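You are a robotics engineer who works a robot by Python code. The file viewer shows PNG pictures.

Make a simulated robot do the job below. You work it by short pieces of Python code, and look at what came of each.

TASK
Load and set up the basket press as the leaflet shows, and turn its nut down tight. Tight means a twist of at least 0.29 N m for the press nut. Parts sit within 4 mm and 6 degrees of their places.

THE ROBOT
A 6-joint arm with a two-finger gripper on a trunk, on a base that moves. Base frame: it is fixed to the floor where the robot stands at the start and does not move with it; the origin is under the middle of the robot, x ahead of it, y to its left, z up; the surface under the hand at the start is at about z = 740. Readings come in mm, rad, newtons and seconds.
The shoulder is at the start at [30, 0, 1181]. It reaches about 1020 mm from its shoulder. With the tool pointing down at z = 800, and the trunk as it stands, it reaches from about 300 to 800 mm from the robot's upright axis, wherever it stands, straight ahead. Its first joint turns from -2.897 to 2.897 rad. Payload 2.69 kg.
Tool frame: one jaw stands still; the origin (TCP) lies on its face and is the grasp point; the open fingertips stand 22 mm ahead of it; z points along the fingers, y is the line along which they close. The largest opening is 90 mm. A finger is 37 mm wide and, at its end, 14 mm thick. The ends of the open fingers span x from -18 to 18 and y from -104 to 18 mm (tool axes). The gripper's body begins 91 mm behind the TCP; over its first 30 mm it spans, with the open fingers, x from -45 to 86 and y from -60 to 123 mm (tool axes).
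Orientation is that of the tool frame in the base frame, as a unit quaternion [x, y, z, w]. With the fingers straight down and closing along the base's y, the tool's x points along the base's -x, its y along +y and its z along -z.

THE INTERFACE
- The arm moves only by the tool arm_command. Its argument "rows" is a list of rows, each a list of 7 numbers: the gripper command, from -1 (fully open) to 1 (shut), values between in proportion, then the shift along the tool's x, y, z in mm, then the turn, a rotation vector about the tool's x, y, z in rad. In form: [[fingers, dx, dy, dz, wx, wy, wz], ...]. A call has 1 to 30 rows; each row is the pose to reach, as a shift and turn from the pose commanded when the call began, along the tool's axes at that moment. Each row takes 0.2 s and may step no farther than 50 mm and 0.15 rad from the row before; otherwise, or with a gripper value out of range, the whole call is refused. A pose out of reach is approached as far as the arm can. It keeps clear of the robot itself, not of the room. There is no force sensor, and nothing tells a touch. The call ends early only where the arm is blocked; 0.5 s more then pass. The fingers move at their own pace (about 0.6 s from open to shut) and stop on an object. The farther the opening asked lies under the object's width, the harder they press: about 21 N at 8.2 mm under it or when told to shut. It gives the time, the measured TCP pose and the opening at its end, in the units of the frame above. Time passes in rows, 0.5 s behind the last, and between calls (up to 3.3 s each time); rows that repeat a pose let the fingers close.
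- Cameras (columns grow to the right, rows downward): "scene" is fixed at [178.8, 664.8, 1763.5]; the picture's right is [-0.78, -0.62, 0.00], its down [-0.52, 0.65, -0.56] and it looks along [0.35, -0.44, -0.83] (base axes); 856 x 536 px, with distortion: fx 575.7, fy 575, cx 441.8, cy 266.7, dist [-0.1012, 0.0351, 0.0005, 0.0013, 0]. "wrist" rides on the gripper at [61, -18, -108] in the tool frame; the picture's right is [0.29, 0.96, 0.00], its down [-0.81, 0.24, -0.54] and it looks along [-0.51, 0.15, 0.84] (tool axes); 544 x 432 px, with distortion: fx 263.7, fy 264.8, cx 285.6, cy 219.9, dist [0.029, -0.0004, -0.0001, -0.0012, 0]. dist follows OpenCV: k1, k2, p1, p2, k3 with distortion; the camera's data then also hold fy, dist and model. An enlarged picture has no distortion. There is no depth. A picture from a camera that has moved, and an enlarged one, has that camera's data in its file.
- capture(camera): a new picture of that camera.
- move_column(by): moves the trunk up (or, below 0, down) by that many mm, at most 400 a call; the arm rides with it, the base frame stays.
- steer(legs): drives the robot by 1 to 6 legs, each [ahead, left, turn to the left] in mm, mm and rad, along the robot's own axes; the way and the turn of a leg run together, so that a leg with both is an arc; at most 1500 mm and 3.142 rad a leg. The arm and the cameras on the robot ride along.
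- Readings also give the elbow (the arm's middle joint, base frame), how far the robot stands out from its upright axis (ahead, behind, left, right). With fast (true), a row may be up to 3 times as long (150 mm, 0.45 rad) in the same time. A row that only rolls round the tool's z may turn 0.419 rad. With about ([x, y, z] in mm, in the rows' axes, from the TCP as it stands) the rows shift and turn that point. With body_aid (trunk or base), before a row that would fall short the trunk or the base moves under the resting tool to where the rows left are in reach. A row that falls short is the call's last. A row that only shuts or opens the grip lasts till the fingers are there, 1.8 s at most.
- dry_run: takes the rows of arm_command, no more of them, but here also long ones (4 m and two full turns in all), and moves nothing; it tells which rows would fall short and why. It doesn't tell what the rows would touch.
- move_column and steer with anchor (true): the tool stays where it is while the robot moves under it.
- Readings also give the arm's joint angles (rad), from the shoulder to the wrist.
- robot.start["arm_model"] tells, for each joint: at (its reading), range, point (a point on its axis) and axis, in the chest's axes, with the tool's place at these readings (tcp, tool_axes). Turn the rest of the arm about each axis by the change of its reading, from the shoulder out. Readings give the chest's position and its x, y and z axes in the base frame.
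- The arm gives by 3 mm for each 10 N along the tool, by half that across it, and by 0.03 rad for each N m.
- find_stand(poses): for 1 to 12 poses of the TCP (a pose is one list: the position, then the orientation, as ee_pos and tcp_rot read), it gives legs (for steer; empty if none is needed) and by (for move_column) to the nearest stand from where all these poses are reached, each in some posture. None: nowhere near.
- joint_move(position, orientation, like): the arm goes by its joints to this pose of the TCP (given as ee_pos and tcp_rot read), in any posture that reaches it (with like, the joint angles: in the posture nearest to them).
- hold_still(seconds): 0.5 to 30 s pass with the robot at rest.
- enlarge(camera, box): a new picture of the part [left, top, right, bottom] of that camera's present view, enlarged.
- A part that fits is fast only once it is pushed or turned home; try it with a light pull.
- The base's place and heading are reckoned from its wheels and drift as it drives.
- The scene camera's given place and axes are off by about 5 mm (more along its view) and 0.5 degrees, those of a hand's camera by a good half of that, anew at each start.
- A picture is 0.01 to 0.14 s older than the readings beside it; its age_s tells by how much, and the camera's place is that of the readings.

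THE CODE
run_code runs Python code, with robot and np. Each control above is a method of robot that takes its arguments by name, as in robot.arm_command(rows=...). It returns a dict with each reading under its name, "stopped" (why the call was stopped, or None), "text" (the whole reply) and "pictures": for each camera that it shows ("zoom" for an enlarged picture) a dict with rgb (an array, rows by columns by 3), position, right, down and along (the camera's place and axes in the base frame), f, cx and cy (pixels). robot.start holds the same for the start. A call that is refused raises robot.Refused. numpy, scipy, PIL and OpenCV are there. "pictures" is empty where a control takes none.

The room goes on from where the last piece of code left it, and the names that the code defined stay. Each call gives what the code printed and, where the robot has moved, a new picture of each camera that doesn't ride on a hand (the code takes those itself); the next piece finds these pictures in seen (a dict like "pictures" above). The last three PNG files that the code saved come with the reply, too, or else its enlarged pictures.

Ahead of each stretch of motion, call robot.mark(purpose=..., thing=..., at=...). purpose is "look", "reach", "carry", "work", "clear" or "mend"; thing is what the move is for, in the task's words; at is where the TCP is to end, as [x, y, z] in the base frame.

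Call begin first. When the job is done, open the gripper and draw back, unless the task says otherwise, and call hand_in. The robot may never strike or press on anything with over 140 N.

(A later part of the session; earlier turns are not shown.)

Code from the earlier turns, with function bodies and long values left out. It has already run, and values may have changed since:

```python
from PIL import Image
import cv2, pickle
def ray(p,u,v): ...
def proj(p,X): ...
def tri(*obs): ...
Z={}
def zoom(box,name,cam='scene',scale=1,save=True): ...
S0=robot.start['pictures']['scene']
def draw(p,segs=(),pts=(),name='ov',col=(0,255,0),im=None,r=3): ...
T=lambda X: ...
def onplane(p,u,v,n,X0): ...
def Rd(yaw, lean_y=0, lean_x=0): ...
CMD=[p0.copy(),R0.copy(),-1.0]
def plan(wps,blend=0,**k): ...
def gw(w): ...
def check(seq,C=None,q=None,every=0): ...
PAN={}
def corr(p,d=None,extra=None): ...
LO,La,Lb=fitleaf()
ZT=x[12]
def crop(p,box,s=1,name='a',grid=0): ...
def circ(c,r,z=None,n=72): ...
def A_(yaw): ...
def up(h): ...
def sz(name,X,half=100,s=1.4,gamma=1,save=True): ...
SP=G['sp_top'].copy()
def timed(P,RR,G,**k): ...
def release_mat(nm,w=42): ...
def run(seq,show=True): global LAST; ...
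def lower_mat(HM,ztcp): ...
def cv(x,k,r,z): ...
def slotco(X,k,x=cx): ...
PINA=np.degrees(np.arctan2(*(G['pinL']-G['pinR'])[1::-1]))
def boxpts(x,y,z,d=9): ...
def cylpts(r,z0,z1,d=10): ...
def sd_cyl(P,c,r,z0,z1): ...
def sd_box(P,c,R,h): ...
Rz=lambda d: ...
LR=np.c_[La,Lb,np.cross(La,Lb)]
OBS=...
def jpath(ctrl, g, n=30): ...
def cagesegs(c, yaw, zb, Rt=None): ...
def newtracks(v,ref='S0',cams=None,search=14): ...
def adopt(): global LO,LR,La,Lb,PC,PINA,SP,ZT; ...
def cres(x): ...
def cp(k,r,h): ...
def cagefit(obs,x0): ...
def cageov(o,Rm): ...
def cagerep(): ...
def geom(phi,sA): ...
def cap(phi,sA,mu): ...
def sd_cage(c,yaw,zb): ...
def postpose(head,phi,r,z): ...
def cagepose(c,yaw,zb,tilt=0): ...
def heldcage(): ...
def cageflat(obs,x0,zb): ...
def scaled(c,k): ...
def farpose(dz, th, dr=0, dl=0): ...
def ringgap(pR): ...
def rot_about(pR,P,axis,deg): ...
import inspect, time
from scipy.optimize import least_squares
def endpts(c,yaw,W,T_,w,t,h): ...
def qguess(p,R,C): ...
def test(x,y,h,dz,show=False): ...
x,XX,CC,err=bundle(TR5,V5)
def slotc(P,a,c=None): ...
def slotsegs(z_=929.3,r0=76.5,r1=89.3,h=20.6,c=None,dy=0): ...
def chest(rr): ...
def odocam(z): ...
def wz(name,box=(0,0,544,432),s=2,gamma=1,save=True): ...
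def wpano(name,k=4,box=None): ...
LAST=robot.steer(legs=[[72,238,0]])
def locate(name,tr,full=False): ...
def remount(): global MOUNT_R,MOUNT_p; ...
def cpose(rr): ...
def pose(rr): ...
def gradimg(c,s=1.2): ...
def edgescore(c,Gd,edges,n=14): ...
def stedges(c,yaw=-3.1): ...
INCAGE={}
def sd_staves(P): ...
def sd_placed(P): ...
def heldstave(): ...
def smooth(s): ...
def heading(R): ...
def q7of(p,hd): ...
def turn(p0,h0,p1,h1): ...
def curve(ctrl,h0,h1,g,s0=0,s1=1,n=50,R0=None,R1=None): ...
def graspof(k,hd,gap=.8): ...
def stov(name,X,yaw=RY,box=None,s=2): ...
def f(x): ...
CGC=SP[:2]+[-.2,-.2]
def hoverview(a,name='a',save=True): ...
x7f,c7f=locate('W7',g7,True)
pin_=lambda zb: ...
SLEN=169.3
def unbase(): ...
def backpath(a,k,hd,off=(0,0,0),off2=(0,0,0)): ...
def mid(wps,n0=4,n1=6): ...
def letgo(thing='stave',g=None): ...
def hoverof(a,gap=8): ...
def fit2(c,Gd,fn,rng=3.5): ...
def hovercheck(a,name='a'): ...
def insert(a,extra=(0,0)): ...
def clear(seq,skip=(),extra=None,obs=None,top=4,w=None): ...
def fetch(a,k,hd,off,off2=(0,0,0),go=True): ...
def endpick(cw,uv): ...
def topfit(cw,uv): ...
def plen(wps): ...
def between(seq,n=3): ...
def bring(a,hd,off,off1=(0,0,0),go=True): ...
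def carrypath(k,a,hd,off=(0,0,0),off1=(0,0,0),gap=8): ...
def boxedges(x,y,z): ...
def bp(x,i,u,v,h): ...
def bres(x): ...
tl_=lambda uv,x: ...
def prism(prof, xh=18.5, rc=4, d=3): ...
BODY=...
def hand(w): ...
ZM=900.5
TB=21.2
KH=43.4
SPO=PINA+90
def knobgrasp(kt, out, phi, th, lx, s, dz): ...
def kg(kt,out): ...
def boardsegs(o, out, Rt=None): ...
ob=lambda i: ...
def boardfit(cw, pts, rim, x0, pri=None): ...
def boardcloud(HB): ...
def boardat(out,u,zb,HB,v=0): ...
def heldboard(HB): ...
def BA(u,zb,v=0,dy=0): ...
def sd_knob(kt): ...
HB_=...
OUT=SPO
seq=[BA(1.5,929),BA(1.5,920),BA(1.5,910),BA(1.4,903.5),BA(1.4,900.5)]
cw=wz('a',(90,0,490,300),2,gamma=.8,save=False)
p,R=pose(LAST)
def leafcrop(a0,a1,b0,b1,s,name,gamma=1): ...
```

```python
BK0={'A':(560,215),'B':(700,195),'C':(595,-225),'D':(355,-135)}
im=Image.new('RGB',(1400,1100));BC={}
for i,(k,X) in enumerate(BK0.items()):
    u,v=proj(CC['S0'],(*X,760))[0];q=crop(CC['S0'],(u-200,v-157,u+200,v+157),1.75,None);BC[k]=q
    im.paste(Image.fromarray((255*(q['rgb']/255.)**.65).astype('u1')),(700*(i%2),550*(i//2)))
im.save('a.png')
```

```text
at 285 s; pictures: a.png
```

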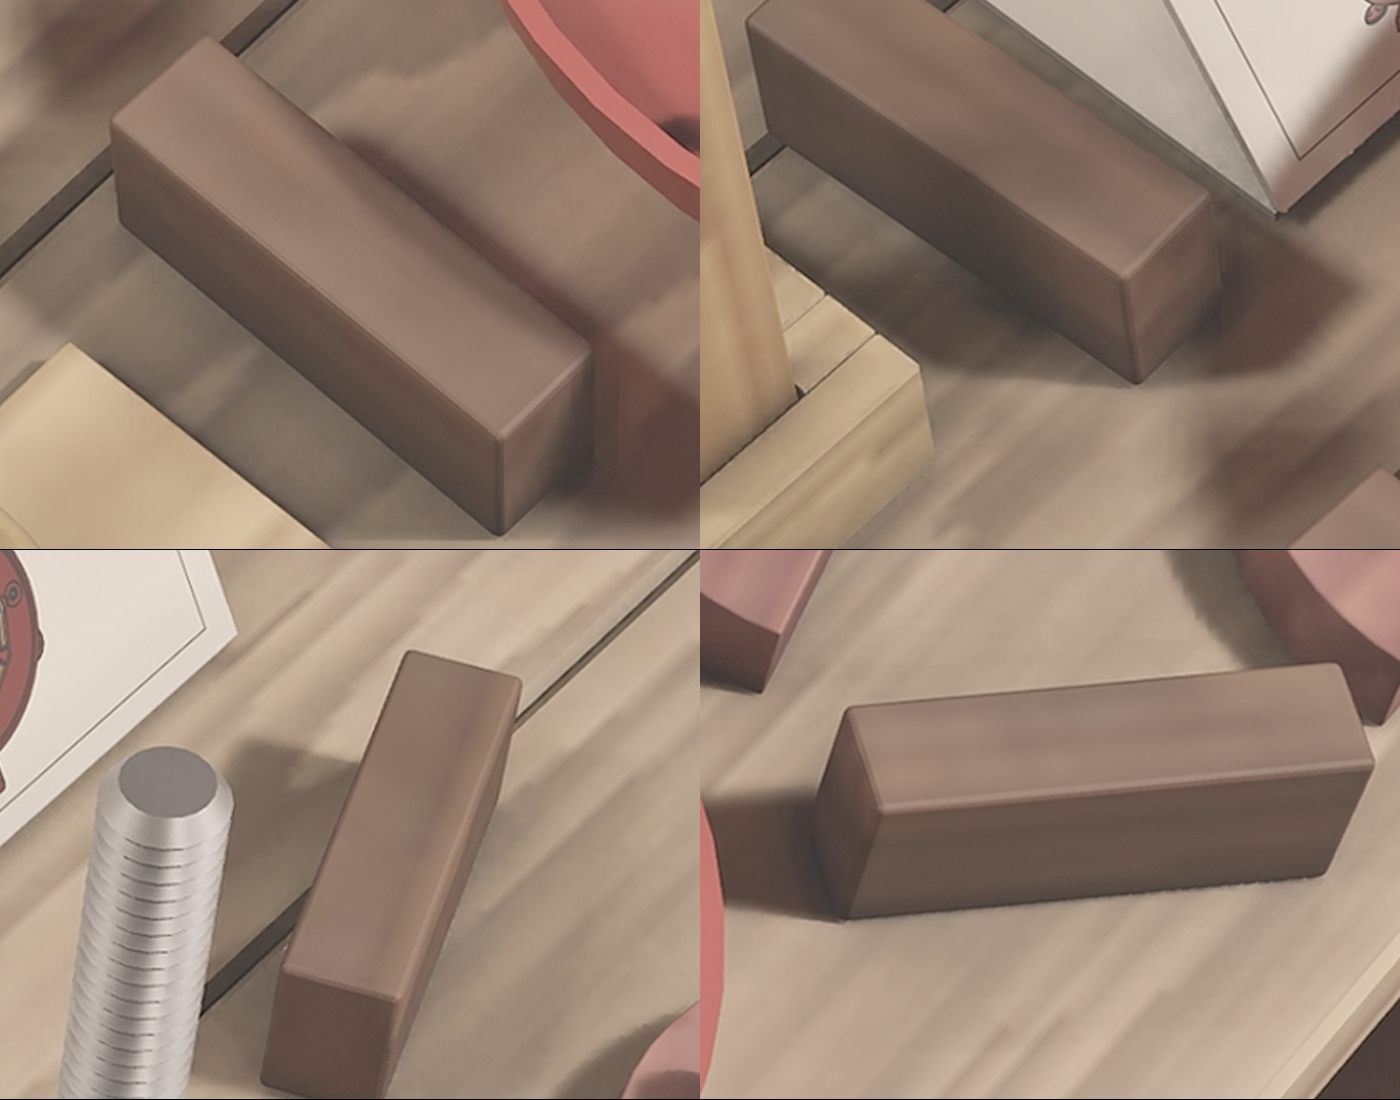

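```python
def bkpt(x,a,b,h):return np.array([x[0],x[1],ZT+h*x[5]])+A_(x[2])*a*x[3]/2+A_(x[2]+90)*b*x[4]/2
obsB={'A':((0,0),0,[((1,1,1),(108,124)),((1,-1,1),(208,33)),((-1,-1,1),(596,350)),((-1,1,1),(499,439)),((-1,1,0),(499,539)),((1,1,0),(119,221))]),
'B':((700,0),0,[((1,1,1),(746,23)),((-1,-1,1),(1214,197)),((-1,1,1),(1125,281)),((-1,1,0),(1137,387)),((1,1,0),(769,133))]),
'C':((0,550),-70,[((1,1,1),(406,648)),((1,-1,1),(523,677)),((-1,-1,1),(400,1001)),((-1,1,1),(281,969)),((-1,1,0),(260,1083))]),
'D':((700,550),-140,[((-1,1,1),(846,707)),((1,1,1),(1339,661)),((1,-1,1),(1374,768)),((-1,-1,1),(883,812)),((-1,-1,0),(845,921)),((1,-1,0),(1324,876))])}
BK={}
for k,(off,y0,O) in obsB.items():
    f=lambda x:np.concatenate([proj(BC[k],bkpt(x,*s))[0]-(np.array(uv)-off) for s,uv in O])
    o=least_squares(f,[*BK0[k],y0,105,28,38]);BK[k]=o.x;print(k,o.x,np.abs(o.fun).max().round(1))
def bksegs(x,z0=None):
    dz=up(0 if z0 is None else z0-ZT)
    return [np.array([bkpt(x,a,b,h)+dz for a,b in[(1,1),(1,-1),(-1,-1),(-1,1),(1,1)]]) for h in(1,0)]
im=Image.new('RGB',(1400,700))
q=crop(corr(PAN['W6']),(450,0,800,760),.92,None);im.paste(draw(q,bksegs(BK['A'])+bksegs(BK['B']),name=None),(0,0))
q=crop(c7f,(1000,0,1500,780),.9,None);im.paste(draw(q,bksegs(BK['C'])+bksegs(BK['D']),name=None),(400,0));im.save('a.png')
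```

```text
A [559.32 215.56  -5.08 103.54  27.28  37.94] 3.0
B [729.98 181.15  -0.54 103.78  26.95  37.99] 1.4
C [ 579.47 -218.24  -72.42  104.92   27.19   37.59] 0.6
D [ 353.22 -148.86 -135.53  103.21   27.46   37.96] 2.7
at 285 s; pictures: a.png
```

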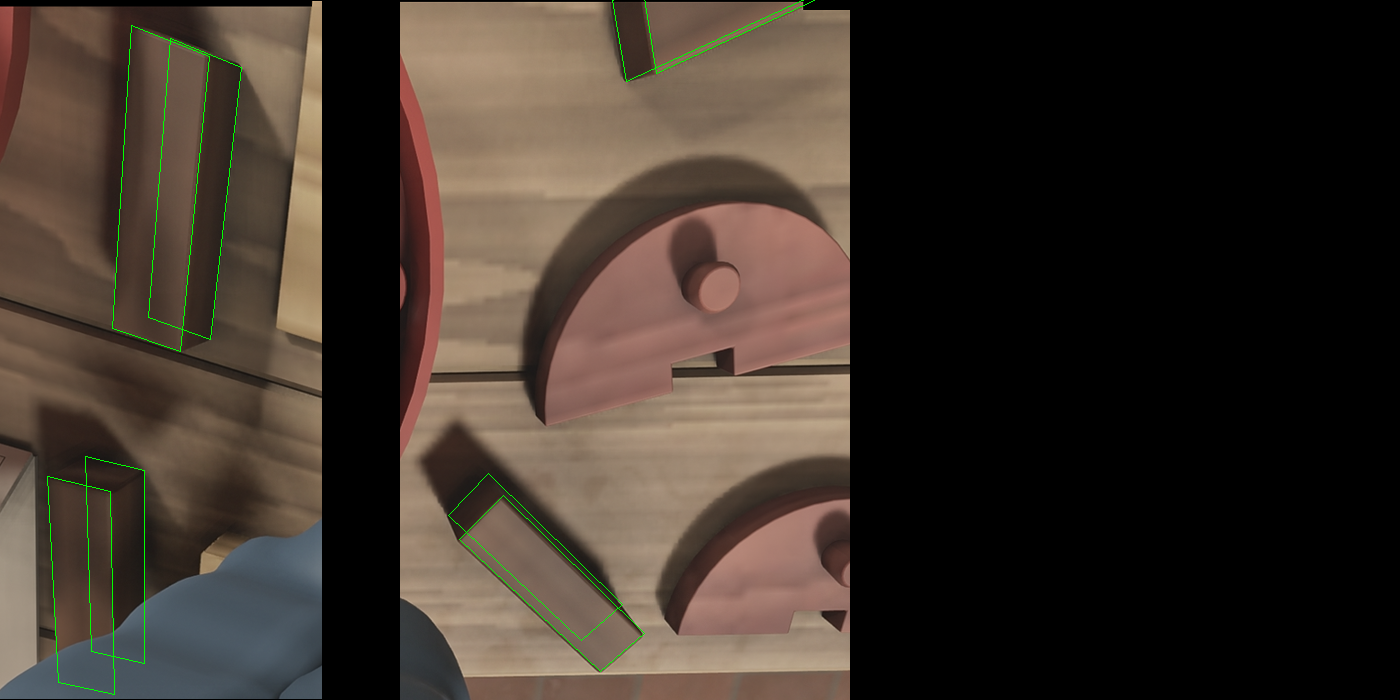

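```python
cs=sz('a',(720,165,775),60,1.5,gamma=.6);Z['lb']=cs
q=crop(corr(PAN['W6']),(250,430,700,900),2.2,None);q['rgb']=(255*(q['rgb']/255.)**.6).astype('u1');Z['lbw']=q;Image.fromarray(q['rgb']).save('b.png')
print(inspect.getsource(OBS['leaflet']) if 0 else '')
for P in[(700,150,800),(700,140,760),(760,150,800),(760,160,880)]:print(P,OBS['leaflet'](np.array([P],float)))
```

```text
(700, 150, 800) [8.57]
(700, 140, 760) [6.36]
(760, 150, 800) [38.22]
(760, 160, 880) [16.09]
at 285 s; pictures: a.png, b.png
```

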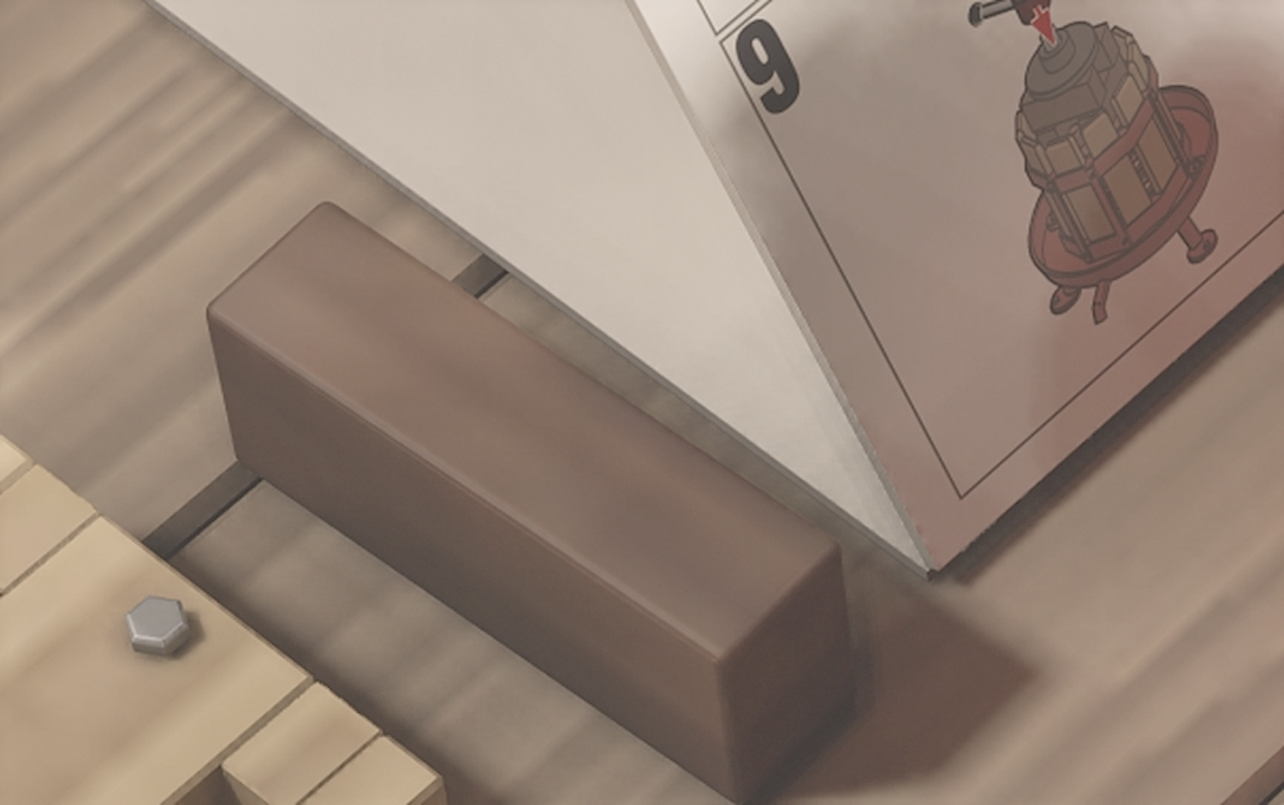

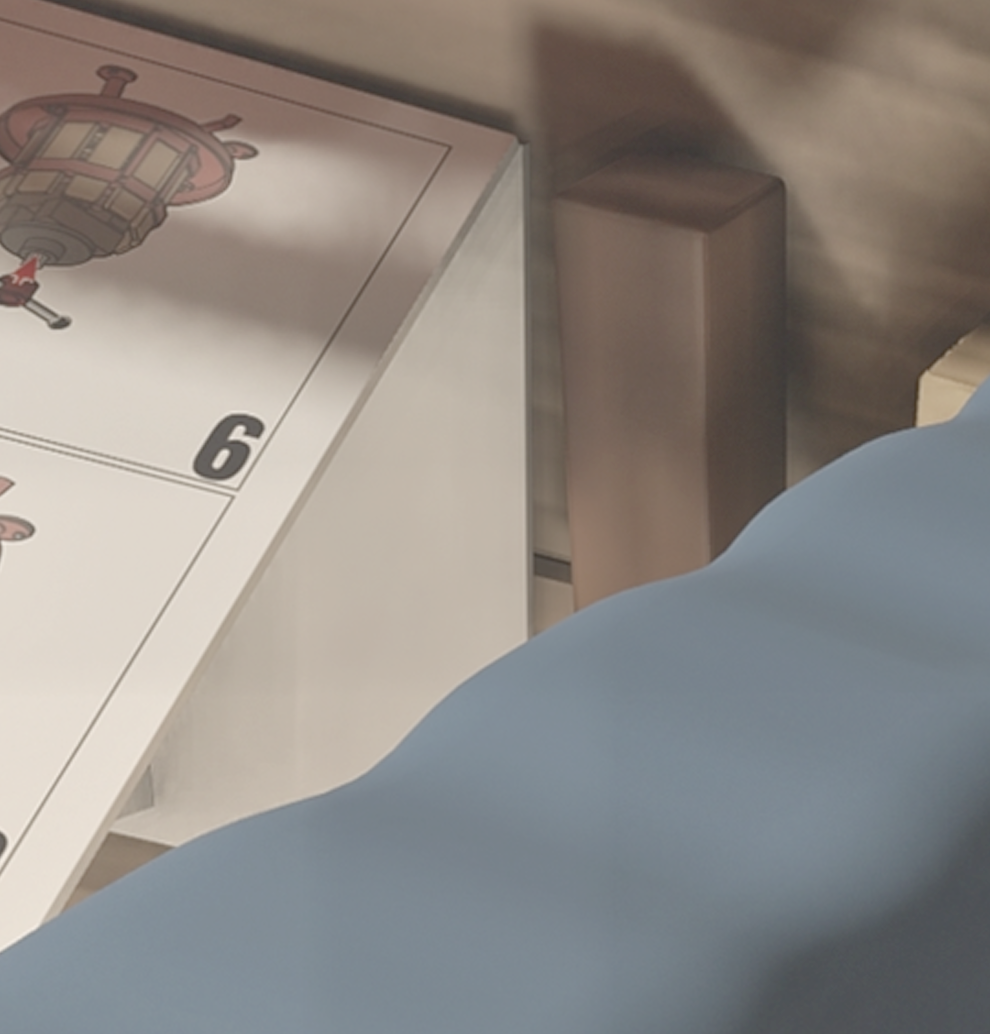

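```python
cs,q=Z['lb'],Z['lbw']
print('corner',tri((cs,933,571),(q,517,136)),tri((cs,928,577),(q,527,143)))
n=LR[:,2]
print('edge',[onplane(cs,*uv,n,LO).round(1) for uv in[(933,571),(850,408),(760,230),(640,0)]],[onplane(q,*uv,n,LO).round(1) for uv in[(517,136),(400,325),(250,570),(110,800)]])
print('block',tri((cs,840,545),(q,555,195)),tri((cs,722,662),(q,707,235)))
```

```text
corner (array([678.66, 148.76, 749.62]), array([0.15, 0.15])) (array([682.2 , 146.64, 742.25]), array([0.13, 0.13]))
edge [array([680.9, 146.6, 745.1]), array([696.6, 145.1, 772.3]), array([713.2, 143.5, 801.1]), array([734.1, 142. , 837.5])] [array([680.5, 146. , 744.4]), array([705.7, 144.2, 788.2]), array([734.7, 142.3, 838.4]), array([758.7, 140.9, 880. ])]
block (array([677.24, 169.51, 780.13]), array([0.14, 0.14])) (array([680.14, 193.83, 774.63]), array([0.44, 0.44]))
at 285 s; pictures: none, as the robot has not moved
```

```python
ZM=901.5;BL_,BW,BH=104.8,27.7,38.3;ZB1=ZM+TB;BOFF=32.
KN=[np.r_[SP[:2],ZM+KH]+A_(SPO-180)*42.8,np.r_[SP[:2],ZM+KH]+A_(SPO)*42.6]
OBS['knobs']=lambda P:np.minimum(*[sd_cyl(P,k,9.4,ZB1,k[2]) for k in KN])
OBS['mats']=lambda P:sd_cyl(P,SP,69.5,801,ZB1)
def sd_placed(P):
    d=np.full(len(P),1e9)
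    for a in INCAGE:
        c=np.r_[CGC,801.5+SLEN/2]+A_(a)*82.6
        d=np.minimum(d,np.minimum(sd_box(P,c-up(2),Rz(a),np.array([6,20,SLEN/2-2])),sd_box(P,c,Rz(a),np.array([3.5,17.5,SLEN/2]))))
    return d
OBS['placed']=sd_placed
BLK={k:(np.r_[v[:2],ZT+BH/2],v[2]) for k,v in BK.items()}
def sd_blocks(P):
    d=np.full(len(P),1e9)
    for c,y in BLK.values():d=np.minimum(d,sd_box(P,c,Rz(y),np.array([BL_,BW,BH])/2))
    return d
OBS['blocks']=sd_blocks
def blockgrasp(c,hd,u0=30,ztop=6.5,lean=0,roll=0,gap=0):
    # c: block centre; fingers u0 from it along tool x (level); the block's top is ztop ahead of the TCP at the fingers' middle
    R=Rd(hd,lean,roll);X=np.array(c)+A_(hd+90)*u0+A_(hd)*(BW/2+gap)+up(BH/2-(12.4-ztop))
    return X-R@np.array([0,0,12.4]),R
for u0 in(28.5,29.5,30.5):
    p_,R_=blockgrasp(np.r_[SP[:2],ZB1+BH/2]+A_(PINA)*31.5,PINA,u0);print(u0,end=' ');clear([(p_+up(h),R_,gw(33)) for h in(0,10,25)],top=5)
O24=gw(24.5);OK_=gw(42)
g,Rg=blockgrasp(BLK['D'][0]+[.8,0,0],BK['D'][2]+270,29.5,gap=.5);pre=g+up(32)+Rg[:,1]*3
p0,R0=CMD[0].copy(),CMD[1].copy();e_=R0[:,1]*[1,1,0]
p1=p0+up(22)+e_*2.5;p2=p0+up(60)+e_*1.5+A_(OUT)*3
w1=[(p0+up(4)+e_*1.6,R0,O24),(p1,R0,O24),(p2,R0,O24)]
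w2=curve([p2,p2+up(40)+[-40,0,0],[330,-70,1020],pre+up(130),pre],heading(R0),heading(Rg),OK_,.15,.9,R0=R0,R1=Rg)
w2=[(w[0],w[1],O24 if i<10 else OK_) for i,w in enumerate(w2)]
seq=plan(w1+w2,vstart=10,dstart=15);check(seq);clear(between(seq),top=7,skip=[('fix','knobs'),('jaw','knobs')]);print(np.array([s[0] for s in seq]).round(),g,heading(Rg))
```

```text
28.5 clearance [(('palm', 'spindle'), -4.1, 0), (('jaw', 'spindle'), -1.0, 0), (('jaw', 'knobs'), -0.1, 0), (('fix', 'placed'), 3.1, 0), (('fix', 'cage'), 17.4, 0)]
29.5 clearance [(('palm', 'spindle'), -3.1, 0), (('jaw', 'knobs'), -0.1, 0), (('jaw', 'spindle'), 0.0, 0), (('fix', 'placed'), 2.9, 0), (('fix', 'cage'), 17.1, 0)]
30.5 clearance [(('palm', 'spindle'), -2.2, 0), (('jaw', 'knobs'), -0.1, 0), (('jaw', 'spindle'), 1.0, 0), (('fix', 'placed'), 2.1, 0), (('fix', 'cage'), 16.8, 0)]
n 13 ik err 0.0001 max dq [0.13 0.12 0.07 0.06 0.08 0.22] qmin [ 0.48  0.21  2.07 -0.    0.17 -1.84] qmax [ 1.06  0.87  2.44  0.21  0.39 -0.89] end [ 1.06  0.87  2.07 -0.    0.21 -1.84]
clearance [(('fix', 'mats'), 3.0, 0), (('fix', 'placed'), 4.9, 0), (('jaw', 'mats'), 5.3, 0), (('box', 'spindle'), 6.9, 0), (('fix', 'cage'), 8.1, 0), (('jaw', 'placed'), 10.1, 0), (('jaw', 'spindle'), 10.4, 6)]
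[[ 451.   63.  955.]
 [ 450.   64.  966.]
 [ 449.   64.  991.]
 [ 428.   55. 1020.]
 [ 398.   22. 1023.]
 [ 374.  -16. 1014.]
 [ 355.  -53.  996.]
 [ 340.  -88.  971.]
 [ 330. -118.  939.]
 [ 324. -141.  900.]
 [ 321. -153.  858.]
 [ 321. -157.  828.]
 [ 321. -157.  816.]] [ 322.91 -159.28  784.29] 134.469441484692
at 285 s; pictures: none, as the robot has not moved
```

```python
BODY['palm']=np.vstack([boxpts((-25,25),(-61,25),(-142,-96),6),boxpts((-15,15),(-60,-26),(-97,-68),6)])
U0=30.3
g,Rg=blockgrasp(BLK['D'][0]+[.8,0,0],BK['D'][2]+270,U0,gap=.5);pre=g+up(32)+Rg[:,1]*3
w2=curve([p2,p2+up(40)+[-40,0,0],[330,-70,1020],pre+up(130),pre],heading(R0),heading(Rg),OK_,.15,.9,R0=R0,R1=Rg)
w2=[(w[0],w[1],O24 if i<10 else OK_) for i,w in enumerate(w2)]
seq=plan(w1+w2,vstart=10,dstart=15)
letgo('half board',O24)
robot.mark(purpose='reach',thing='block',at=list(g));rr=run(seq)
def blocksegs(c,Rm):
    return [np.array([(a*BL_/2,b*BW/2,h*BH/2) for a,b in[(1,1),(1,-1),(-1,-1),(-1,1),(1,1)]])@Rm.T+c for h in(1,-1)]
cw=wz('a',(120,50,420,330),2,gamma=.75,save=False);draw(cw,blocksegs(BLK['D'][0]+[.8,0,0],Rz(BLK['D'][1])),name='a')
cs=sz('b',np.r_[SP[:2],940],70,1.4,gamma=.7,save=False);draw(cs,boardsegs(np.r_[SP[:2],ZM]+A_(SPO)*1.06,SPO)+boardsegs(np.r_[SP[:2],ZM]+A_(SPO-180)*1.06,SPO-180),name='b')
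```

```text
t 285.3 n 1 pos [451.86  60.87 947.41] err [ 0.84 -0.73  0.05] [ 3.  2. -3.] cum [ 0.84 -0.73  0.05] [ 3.  2. -3.] grip 24.2 q [ 0.49  0.44  2.41  0.26  0.15 -1.02]
t 288.3 n 13 pos [ 320.01 -156.1   815.75] err [-0.23  1.61 -0.54] [-0. -2.  4.] cum [-0.23  1.61 -0.54] [-0. -2.  4.] grip 41.9 q [ 1.07  0.86  2.08  0.01  0.2  -1.86]
at 288 s; pictures: scene, a.png, b.png
```

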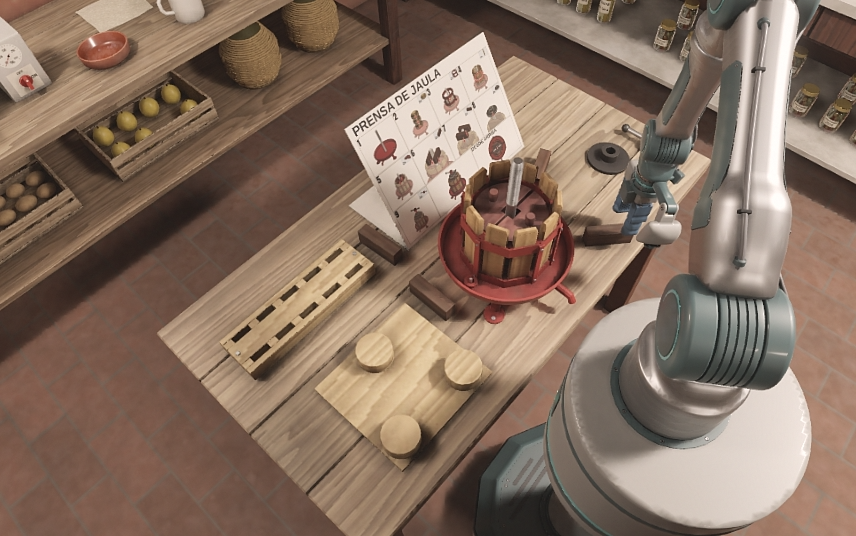

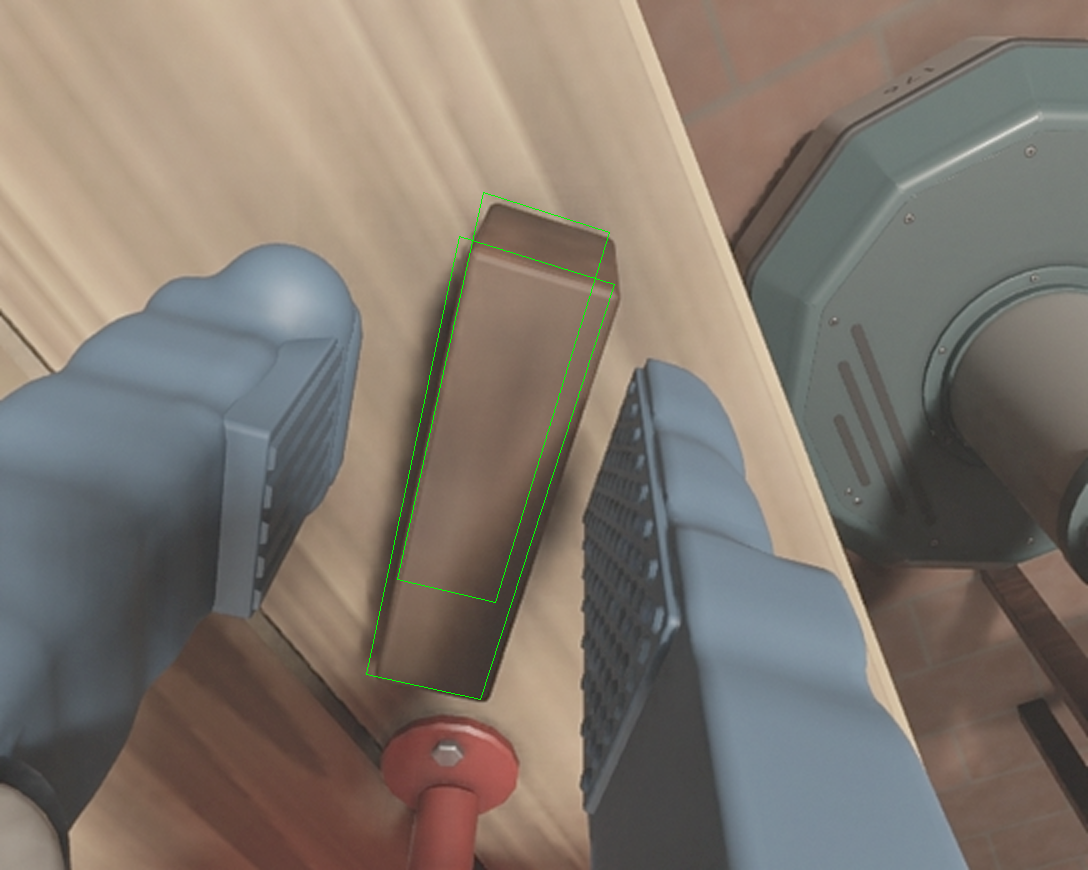

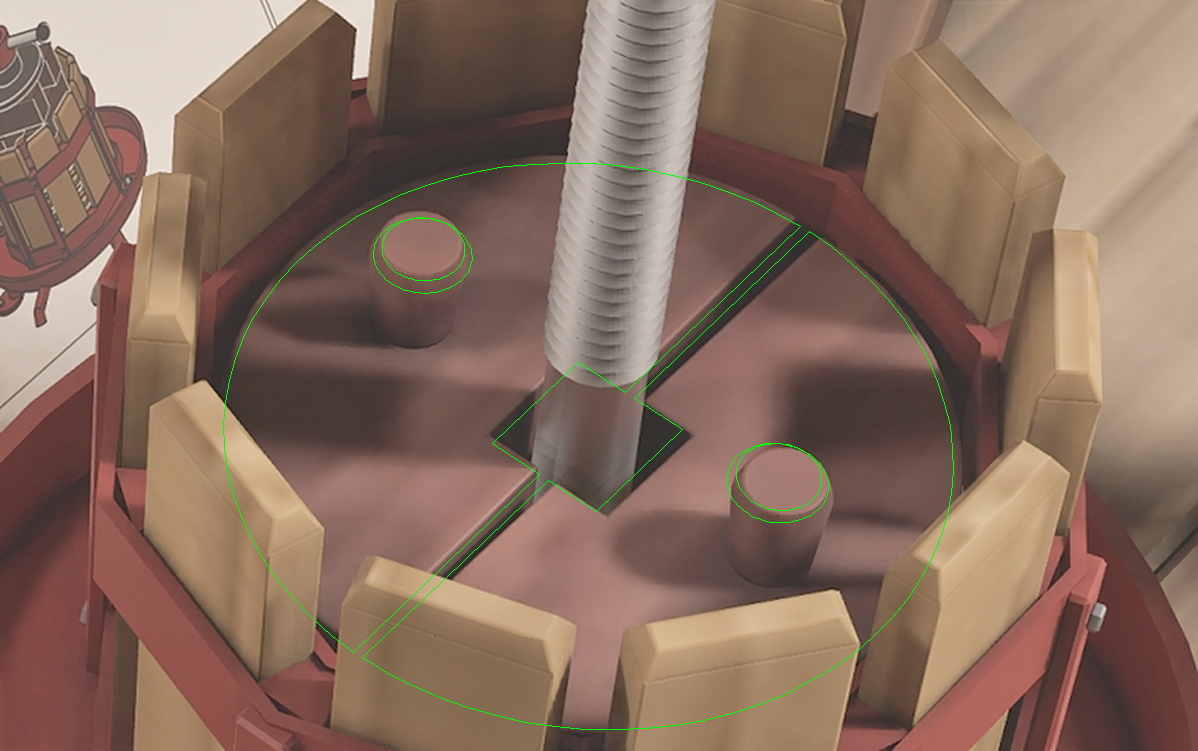

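```python
cor=Rg[:,1]*1.1-Rg[:,0]*.9
g2=g+cor
seq=plan([(g2+up(12)+Rg[:,1]*2,Rg,OK_),(g2,Rg,OK_)],vend=9,dslow=9)+[(g2,Rg,1)]
rr=run(seq)
HK=(np.array([-U0,-BW/2,6.5+BH/2]),Rd(90).T@np.eye(3)@Rz(180))
def heldblock(HK):
    p,R=pose(LAST);return blocksegs(p+R@HK[0],R@HK[1])
print(HK[1])
cw=wz('a',(120,50,420,330),2,gamma=.75,save=False);draw(cw,heldblock(HK),name='a')
```

```text
t 290.3 n 4 pos [ 324.04 -158.6   783.79] err [ 1.82 -0.17 -0.5 ] [-0. -0.  3.] cum [ 1.82 -0.17 -0.5 ] [-0. -0.  3.] grip 27.1 q [ 1.06  0.94  2.04  0.    0.16 -1.85]
[[ 1.  0.  0.]
 [ 0. -1.  0.]
 [ 0.  0. -1.]]
at 290 s; pictures: scene, a.png
```

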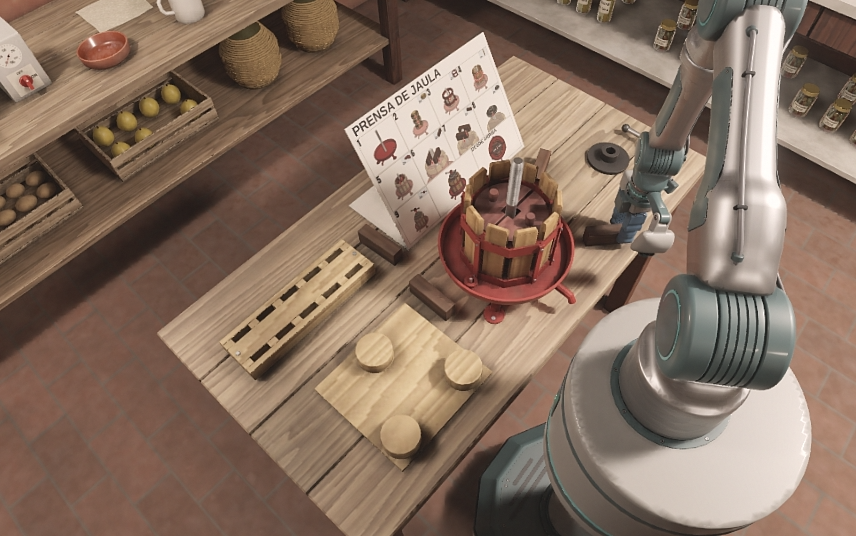

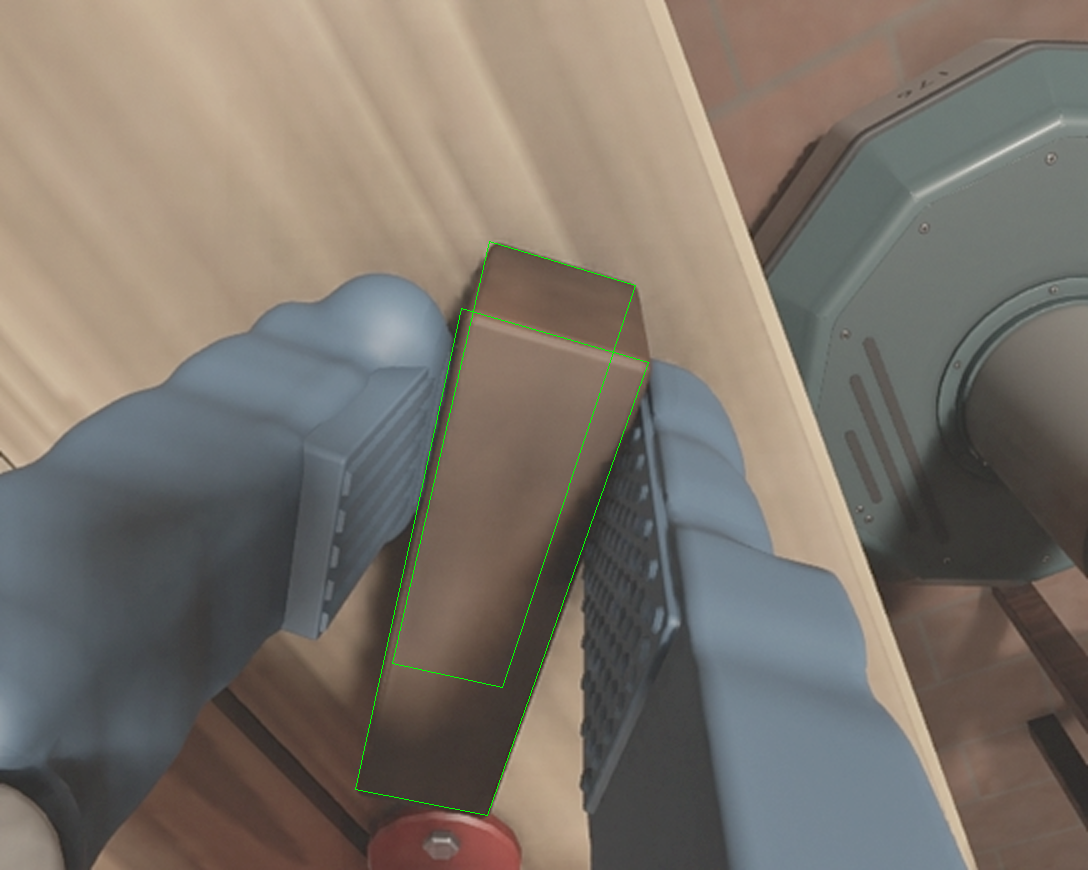

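```python
del BLK['D']
HOFF=np.zeros(3)
def blockcloud(HK):return boxpts((-BL_/2,BL_/2),(-BW/2,BW/2),(-BH/2,BH/2),4)@HK[1].T+HK[0]
def blockat(hd,zb,du=0,dv=0,dy=0,off=31.6):
    Rm=Rz(hd+90+dy);R=Rm@HK[1].T
    return np.r_[SP[:2],zb+BH/2]+HOFF+A_(hd)*(off+dv)+A_(hd+90)*du-R@HK[0],R,1
hv,Rv,_=blockat(PINA,980,6,5);p0=CMD[0];p1=p0+up(25)
wps=[(p1,CMD[1],1)]+curve([p1,p1+up(220)+[-10,10,0],[350,20,1050],hv+[-55,25,22],hv],heading(CMD[1]),heading(Rv),1,.1,.9,R0=CMD[1],R1=Rv)
seq=plan(wps,v=44,vstart=14,dstart=10);check(seq);m=clear(between(seq)[6:],extra=blockcloud(HK),top=6);assert m>6
robot.mark(purpose='carry',thing='block',at=list(blockat(PINA,ZB1)[0]));rr=run(seq)
cw=wz('a',(120,50,420,330),2,gamma=.75,save=False);draw(cw,heldblock(HK)+[circ(np.r_[SP[:2],z_],11) for z_ in(965,1000,1054)],name='a')
cs=sz('b',np.r_[SP[:2],990]+[0,20,0],75,1.4,gamma=.7,save=False);draw(cs,heldblock(HK),name='b')
```

```text
n 14 ik err 0.0000 max dq [0.12 0.11 0.06 0.02 0.06 0.22] qmin [ 0.35  0.17  2.05 -0.01  0.17 -1.83] qmax [ 1.06  0.92  2.41 -0.01  0.56 -0.29] end [ 0.35  0.29  2.29 -0.01  0.56 -0.29]
clearance [(('held', 'spindle'), -5.0, 27), (('held', 'placed'), 2.2, 18), (('jaw', 'spindle'), 6.8, 35), (('held', 'cage'), 30.9, 15), (('fix', 'placed'), 32.2, 35), (('palm', 'spindle'), 36.0, 35)]
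Traceback (most recent call last):
  File "code170", line 10, in <module>
    seq=plan(wps,v=44,vstart=14,dstart=10);check(seq);m=clear(between(seq)[6:],extra=blockcloud(HK),top=6);assert m>6
                                                                                                                  ^^^
AssertionError
at 290 s; pictures: none, as the robot has not moved
```

```python
def bestcarry(hv,Rv,cloud,cands,lift=25,**k):
    p0=CMD[0];p1=p0+up(lift);out=[]
    for c1,c2,c3,s0,s1 in cands:
        wps=[(p1,CMD[1],1)]+curve([p1,p1+np.array(c1),np.array(c2),hv+np.array(c3),hv],heading(CMD[1]),heading(Rv),1,s0,s1,R0=CMD[1],R1=Rv)
        seq=plan(wps,v=44,vstart=14,dstart=10,**k);print((c1,c2,c3,s0,s1),len(seq),plen(wps).round(),end=' ');m=clear(between(seq)[6:-3],extra=cloud,top=3);out.append(seq)
    return out
S_=bestcarry(hv,Rv,blockcloud(HK),[((-10,10,240),(340,60,1060),(-45,50,25),.05,.7),((-15,0,260),(330,90,1060),(-30,55,25),.05,.65),((-15,0,270),(320,110,1070),(-25,50,25),.05,.7)])
```

```text
((-10, 10, 240), (340, 60, 1060), (-45, 50, 25), 0.05, 0.7) 14 503.0 clearance [(('held', 'spindle'), 4.6, 27), (('held', 'placed'), 9.4, 18), (('jaw', 'spindle'), 15.7, 32)]
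((-15, 0, 260), (330, 90, 1060), (-30, 55, 25), 0.05, 0.65) 15 518.0 clearance [(('held', 'spindle'), 10.9, 30), (('held', 'placed'), 13.5, 35), (('jaw', 'spindle'), 13.5, 35)]
((-15, 0, 270), (320, 110, 1070), (-25, 50, 25), 0.05, 0.7) 15 527.0 clearance [(('jaw', 'spindle'), 13.3, 35), (('held', 'spindle'), 13.6, 30), (('held', 'placed'), 13.9, 35)]
at 290 s; pictures: none, as the robot has not moved
```

```python
seq=S_[2];check(seq)
robot.mark(purpose='carry',thing='block',at=list(blockat(PINA,ZB1)[0]));rr=run(seq)
cw=wz('a',(120,50,420,330),2,gamma=.75,save=False);draw(cw,heldblock(HK)+[circ(np.r_[SP[:2],z_],11) for z_ in(965,1000,1054)],name='a')
cs=sz('b',np.r_[SP[:2],990]+[0,20,0],75,1.4,gamma=.7,save=False);draw(cs,heldblock(HK),name='b')
```

```text
n 15 ik err 0.0001 max dq [0.13 0.11 0.06 0.02 0.06 0.2 ] qmin [ 0.34  0.1   2.05 -0.01  0.17 -1.83] qmax [ 1.06  0.92  2.46 -0.    0.58 -0.28] end [ 0.35  0.29  2.29 -0.01  0.56 -0.29]
t 293.7 n 15 pos [ 466.79  101.7  1026.69] err [ 2.83 -0.24  1.89] [3. 1. 1.] cum [ 2.83 -0.24  1.89] [3. 1. 1.] grip 0.1 q [ 0.36  0.28  2.29  0.    0.57 -0.3 ]
at 294 s; pictures: scene, a.png, b.png
```

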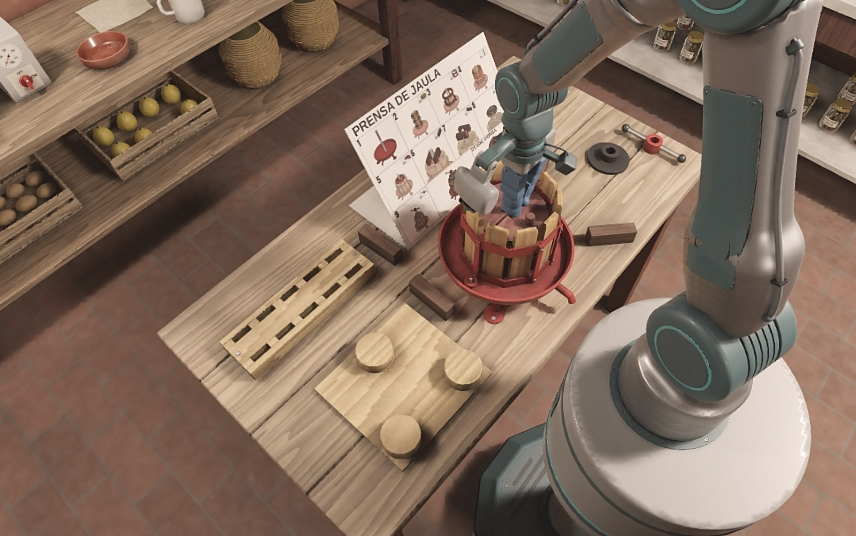

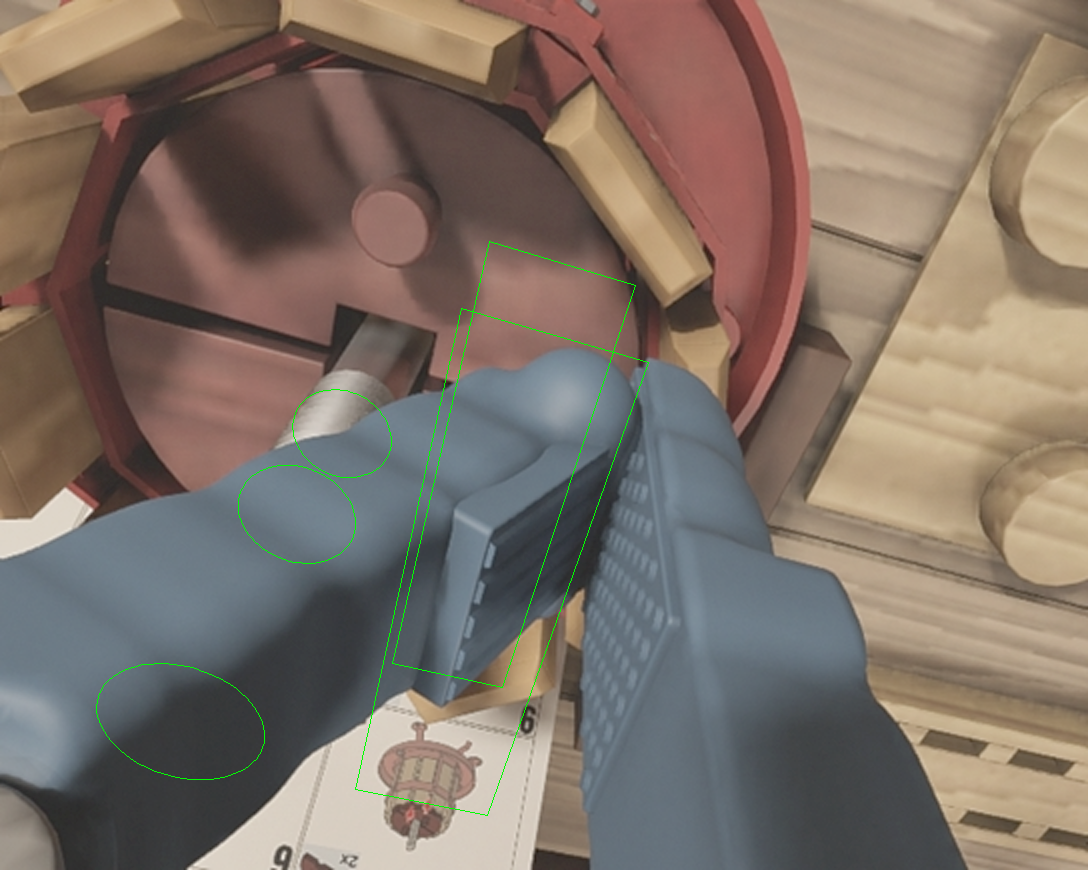

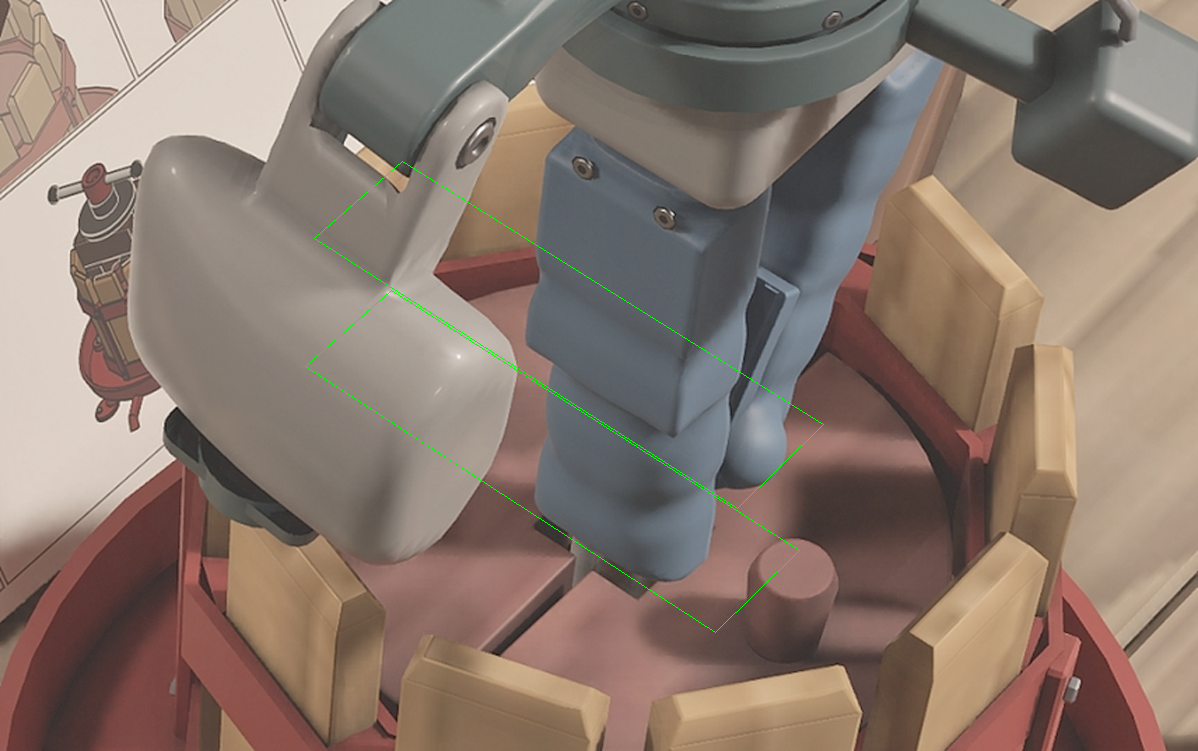

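```python
cs=sz('a',(353,-149,760),65,1.4,gamma=.7,save=False);Z['D2']=cs
draw(cs,bksegs(BK['D']),name='a')
```

```text
at 294 s; pictures: a.png
```

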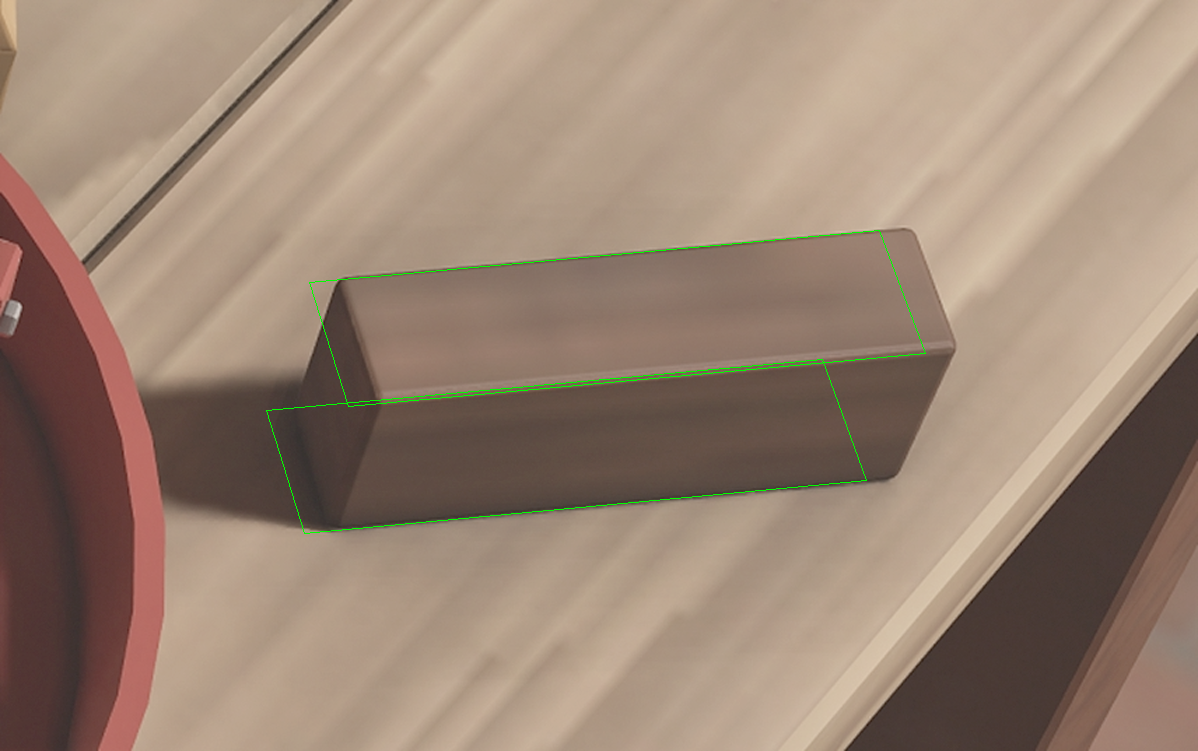

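```python
p,R=pose(LAST)
cwz=wz('a',(230,130,330,215),2,gamma=.7);Xb=p+R@np.array([13,-10,8.])
csz=sz('b',Xb,28,1.4,gamma=.6)
```

```text
at 294 s; pictures: a.png, b.png
```

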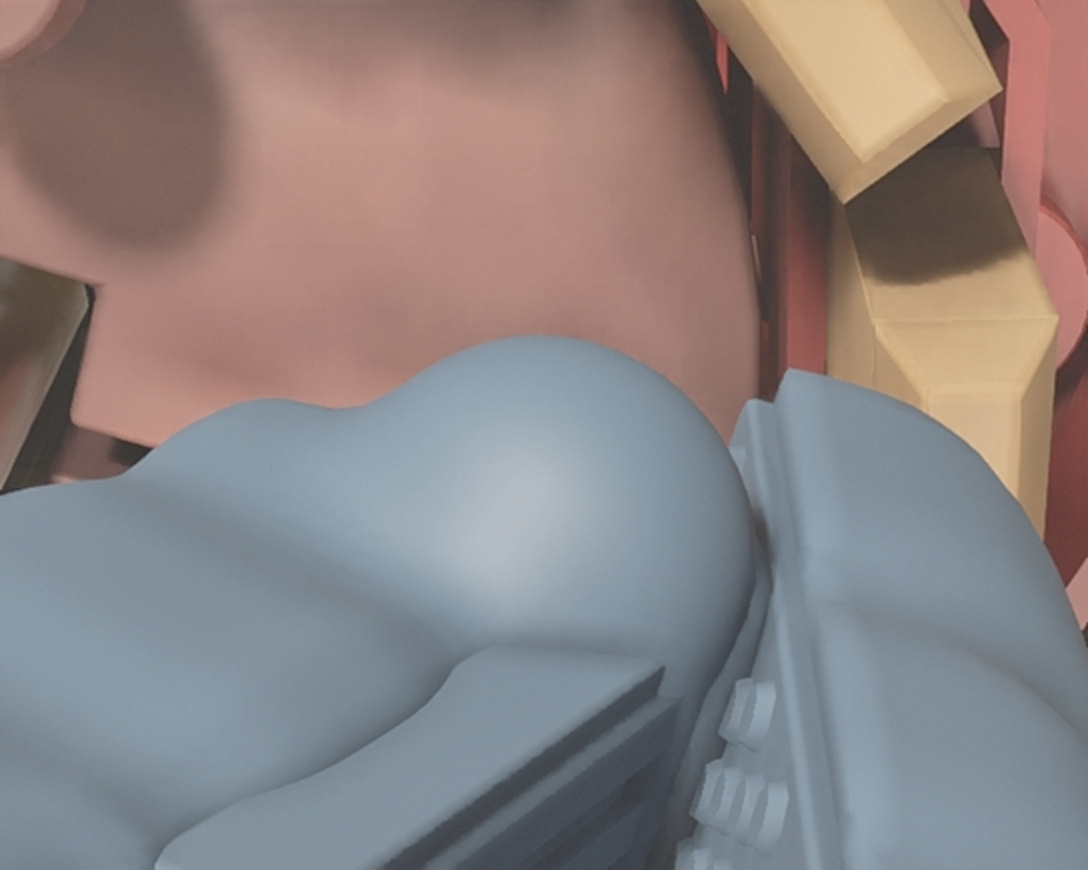

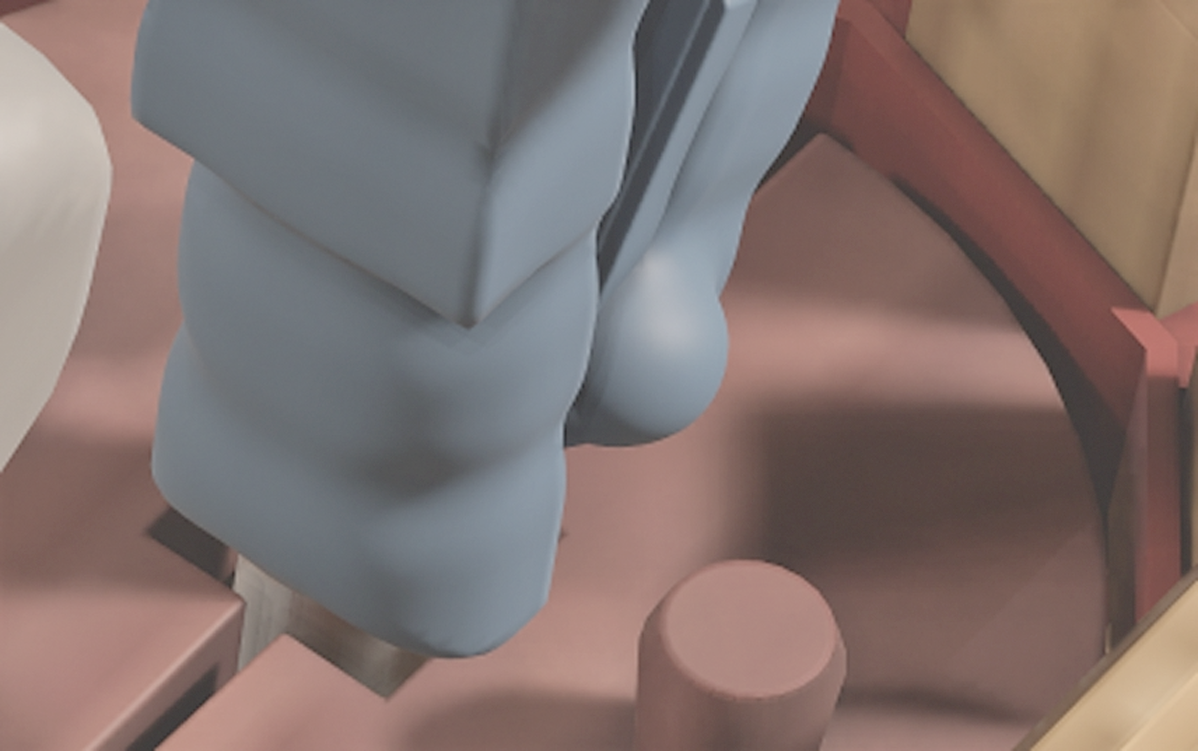

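```python
def raydist(c,uv,X):return np.linalg.norm(np.cross(X-c['position'],ray(c,*uv)))
ow=[(430,367),(480,343),(540,335),(610,350),(680,395),(730,460),(755,540),(745,615)];os_=[(722,305),(728,350),(715,400),(680,432),(630,445)]
f=lambda x:[raydist(cwz,u,p+R@x[:3])-x[3] for u in ow]+[raydist(csz,u,p+R@x[:3])-x[3] for u in os_]
o=least_squares(f,[13,-10,8,9]);print(o.x,np.round(o.fun,2))
T2=lambda c,uv,ax,val:(R.T@(onplane(c,*uv,R[:,ax],p+R[:,ax]*val)-p)).round(1)
print('fixed pad corner on y=0',T2(cwz,(750,402),1,0),' on z=22',T2(cwz,(750,402),2,22),T2(cwz,(790,370),2,22))
print('moving pad lower corner, x=16..18',[T2(cwz,(665,667),0,x_) for x_ in(15,16.5,18)])
# tip centre seen at other openings (wrist crops at box 120,50,420,330)
cw_=wz('tmp',(120,50,420,330),2,save=False)
for w_,uv,uv2 in[(0.1,(572,405),(610,448)),(27.1,(383,337),(428,367)),(41.9,(280,305),(335,338))]:print(w_,T2(cw_,uv,0,o.x[0]),T2(cw_,uv2,0,16.5))
```

```text
[14.33 -9.03  0.41  9.16] [-0.34 -0.36 -0.45 -0.59 -0.62 -0.4   0.02  0.2   0.05  0.42  0.98  0.81  0.28]
fixed pad corner on y=0 [17.8 -0.  14.4]  on z=22 [15.1  1.3 22. ] [17.3  2.7 22. ]
moving pad lower corner, x=16..18 [array([ 15. ,  -4. , -10.1]), array([ 16.5,  -4.5, -13.3]), array([ 18. ,  -5.1, -16.4])]
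0.1 [14.3 -9.3  2.1] [ 16.5  -4.6 -12.9]
27.1 [ 14.3 -37.8   7.6] [ 16.5 -29.8  -3.4]
41.9 [ 14.3 -52.9   8.8] [ 16.5 -42.5  -2.4]
at 294 s; pictures: 711_zoom.png
```

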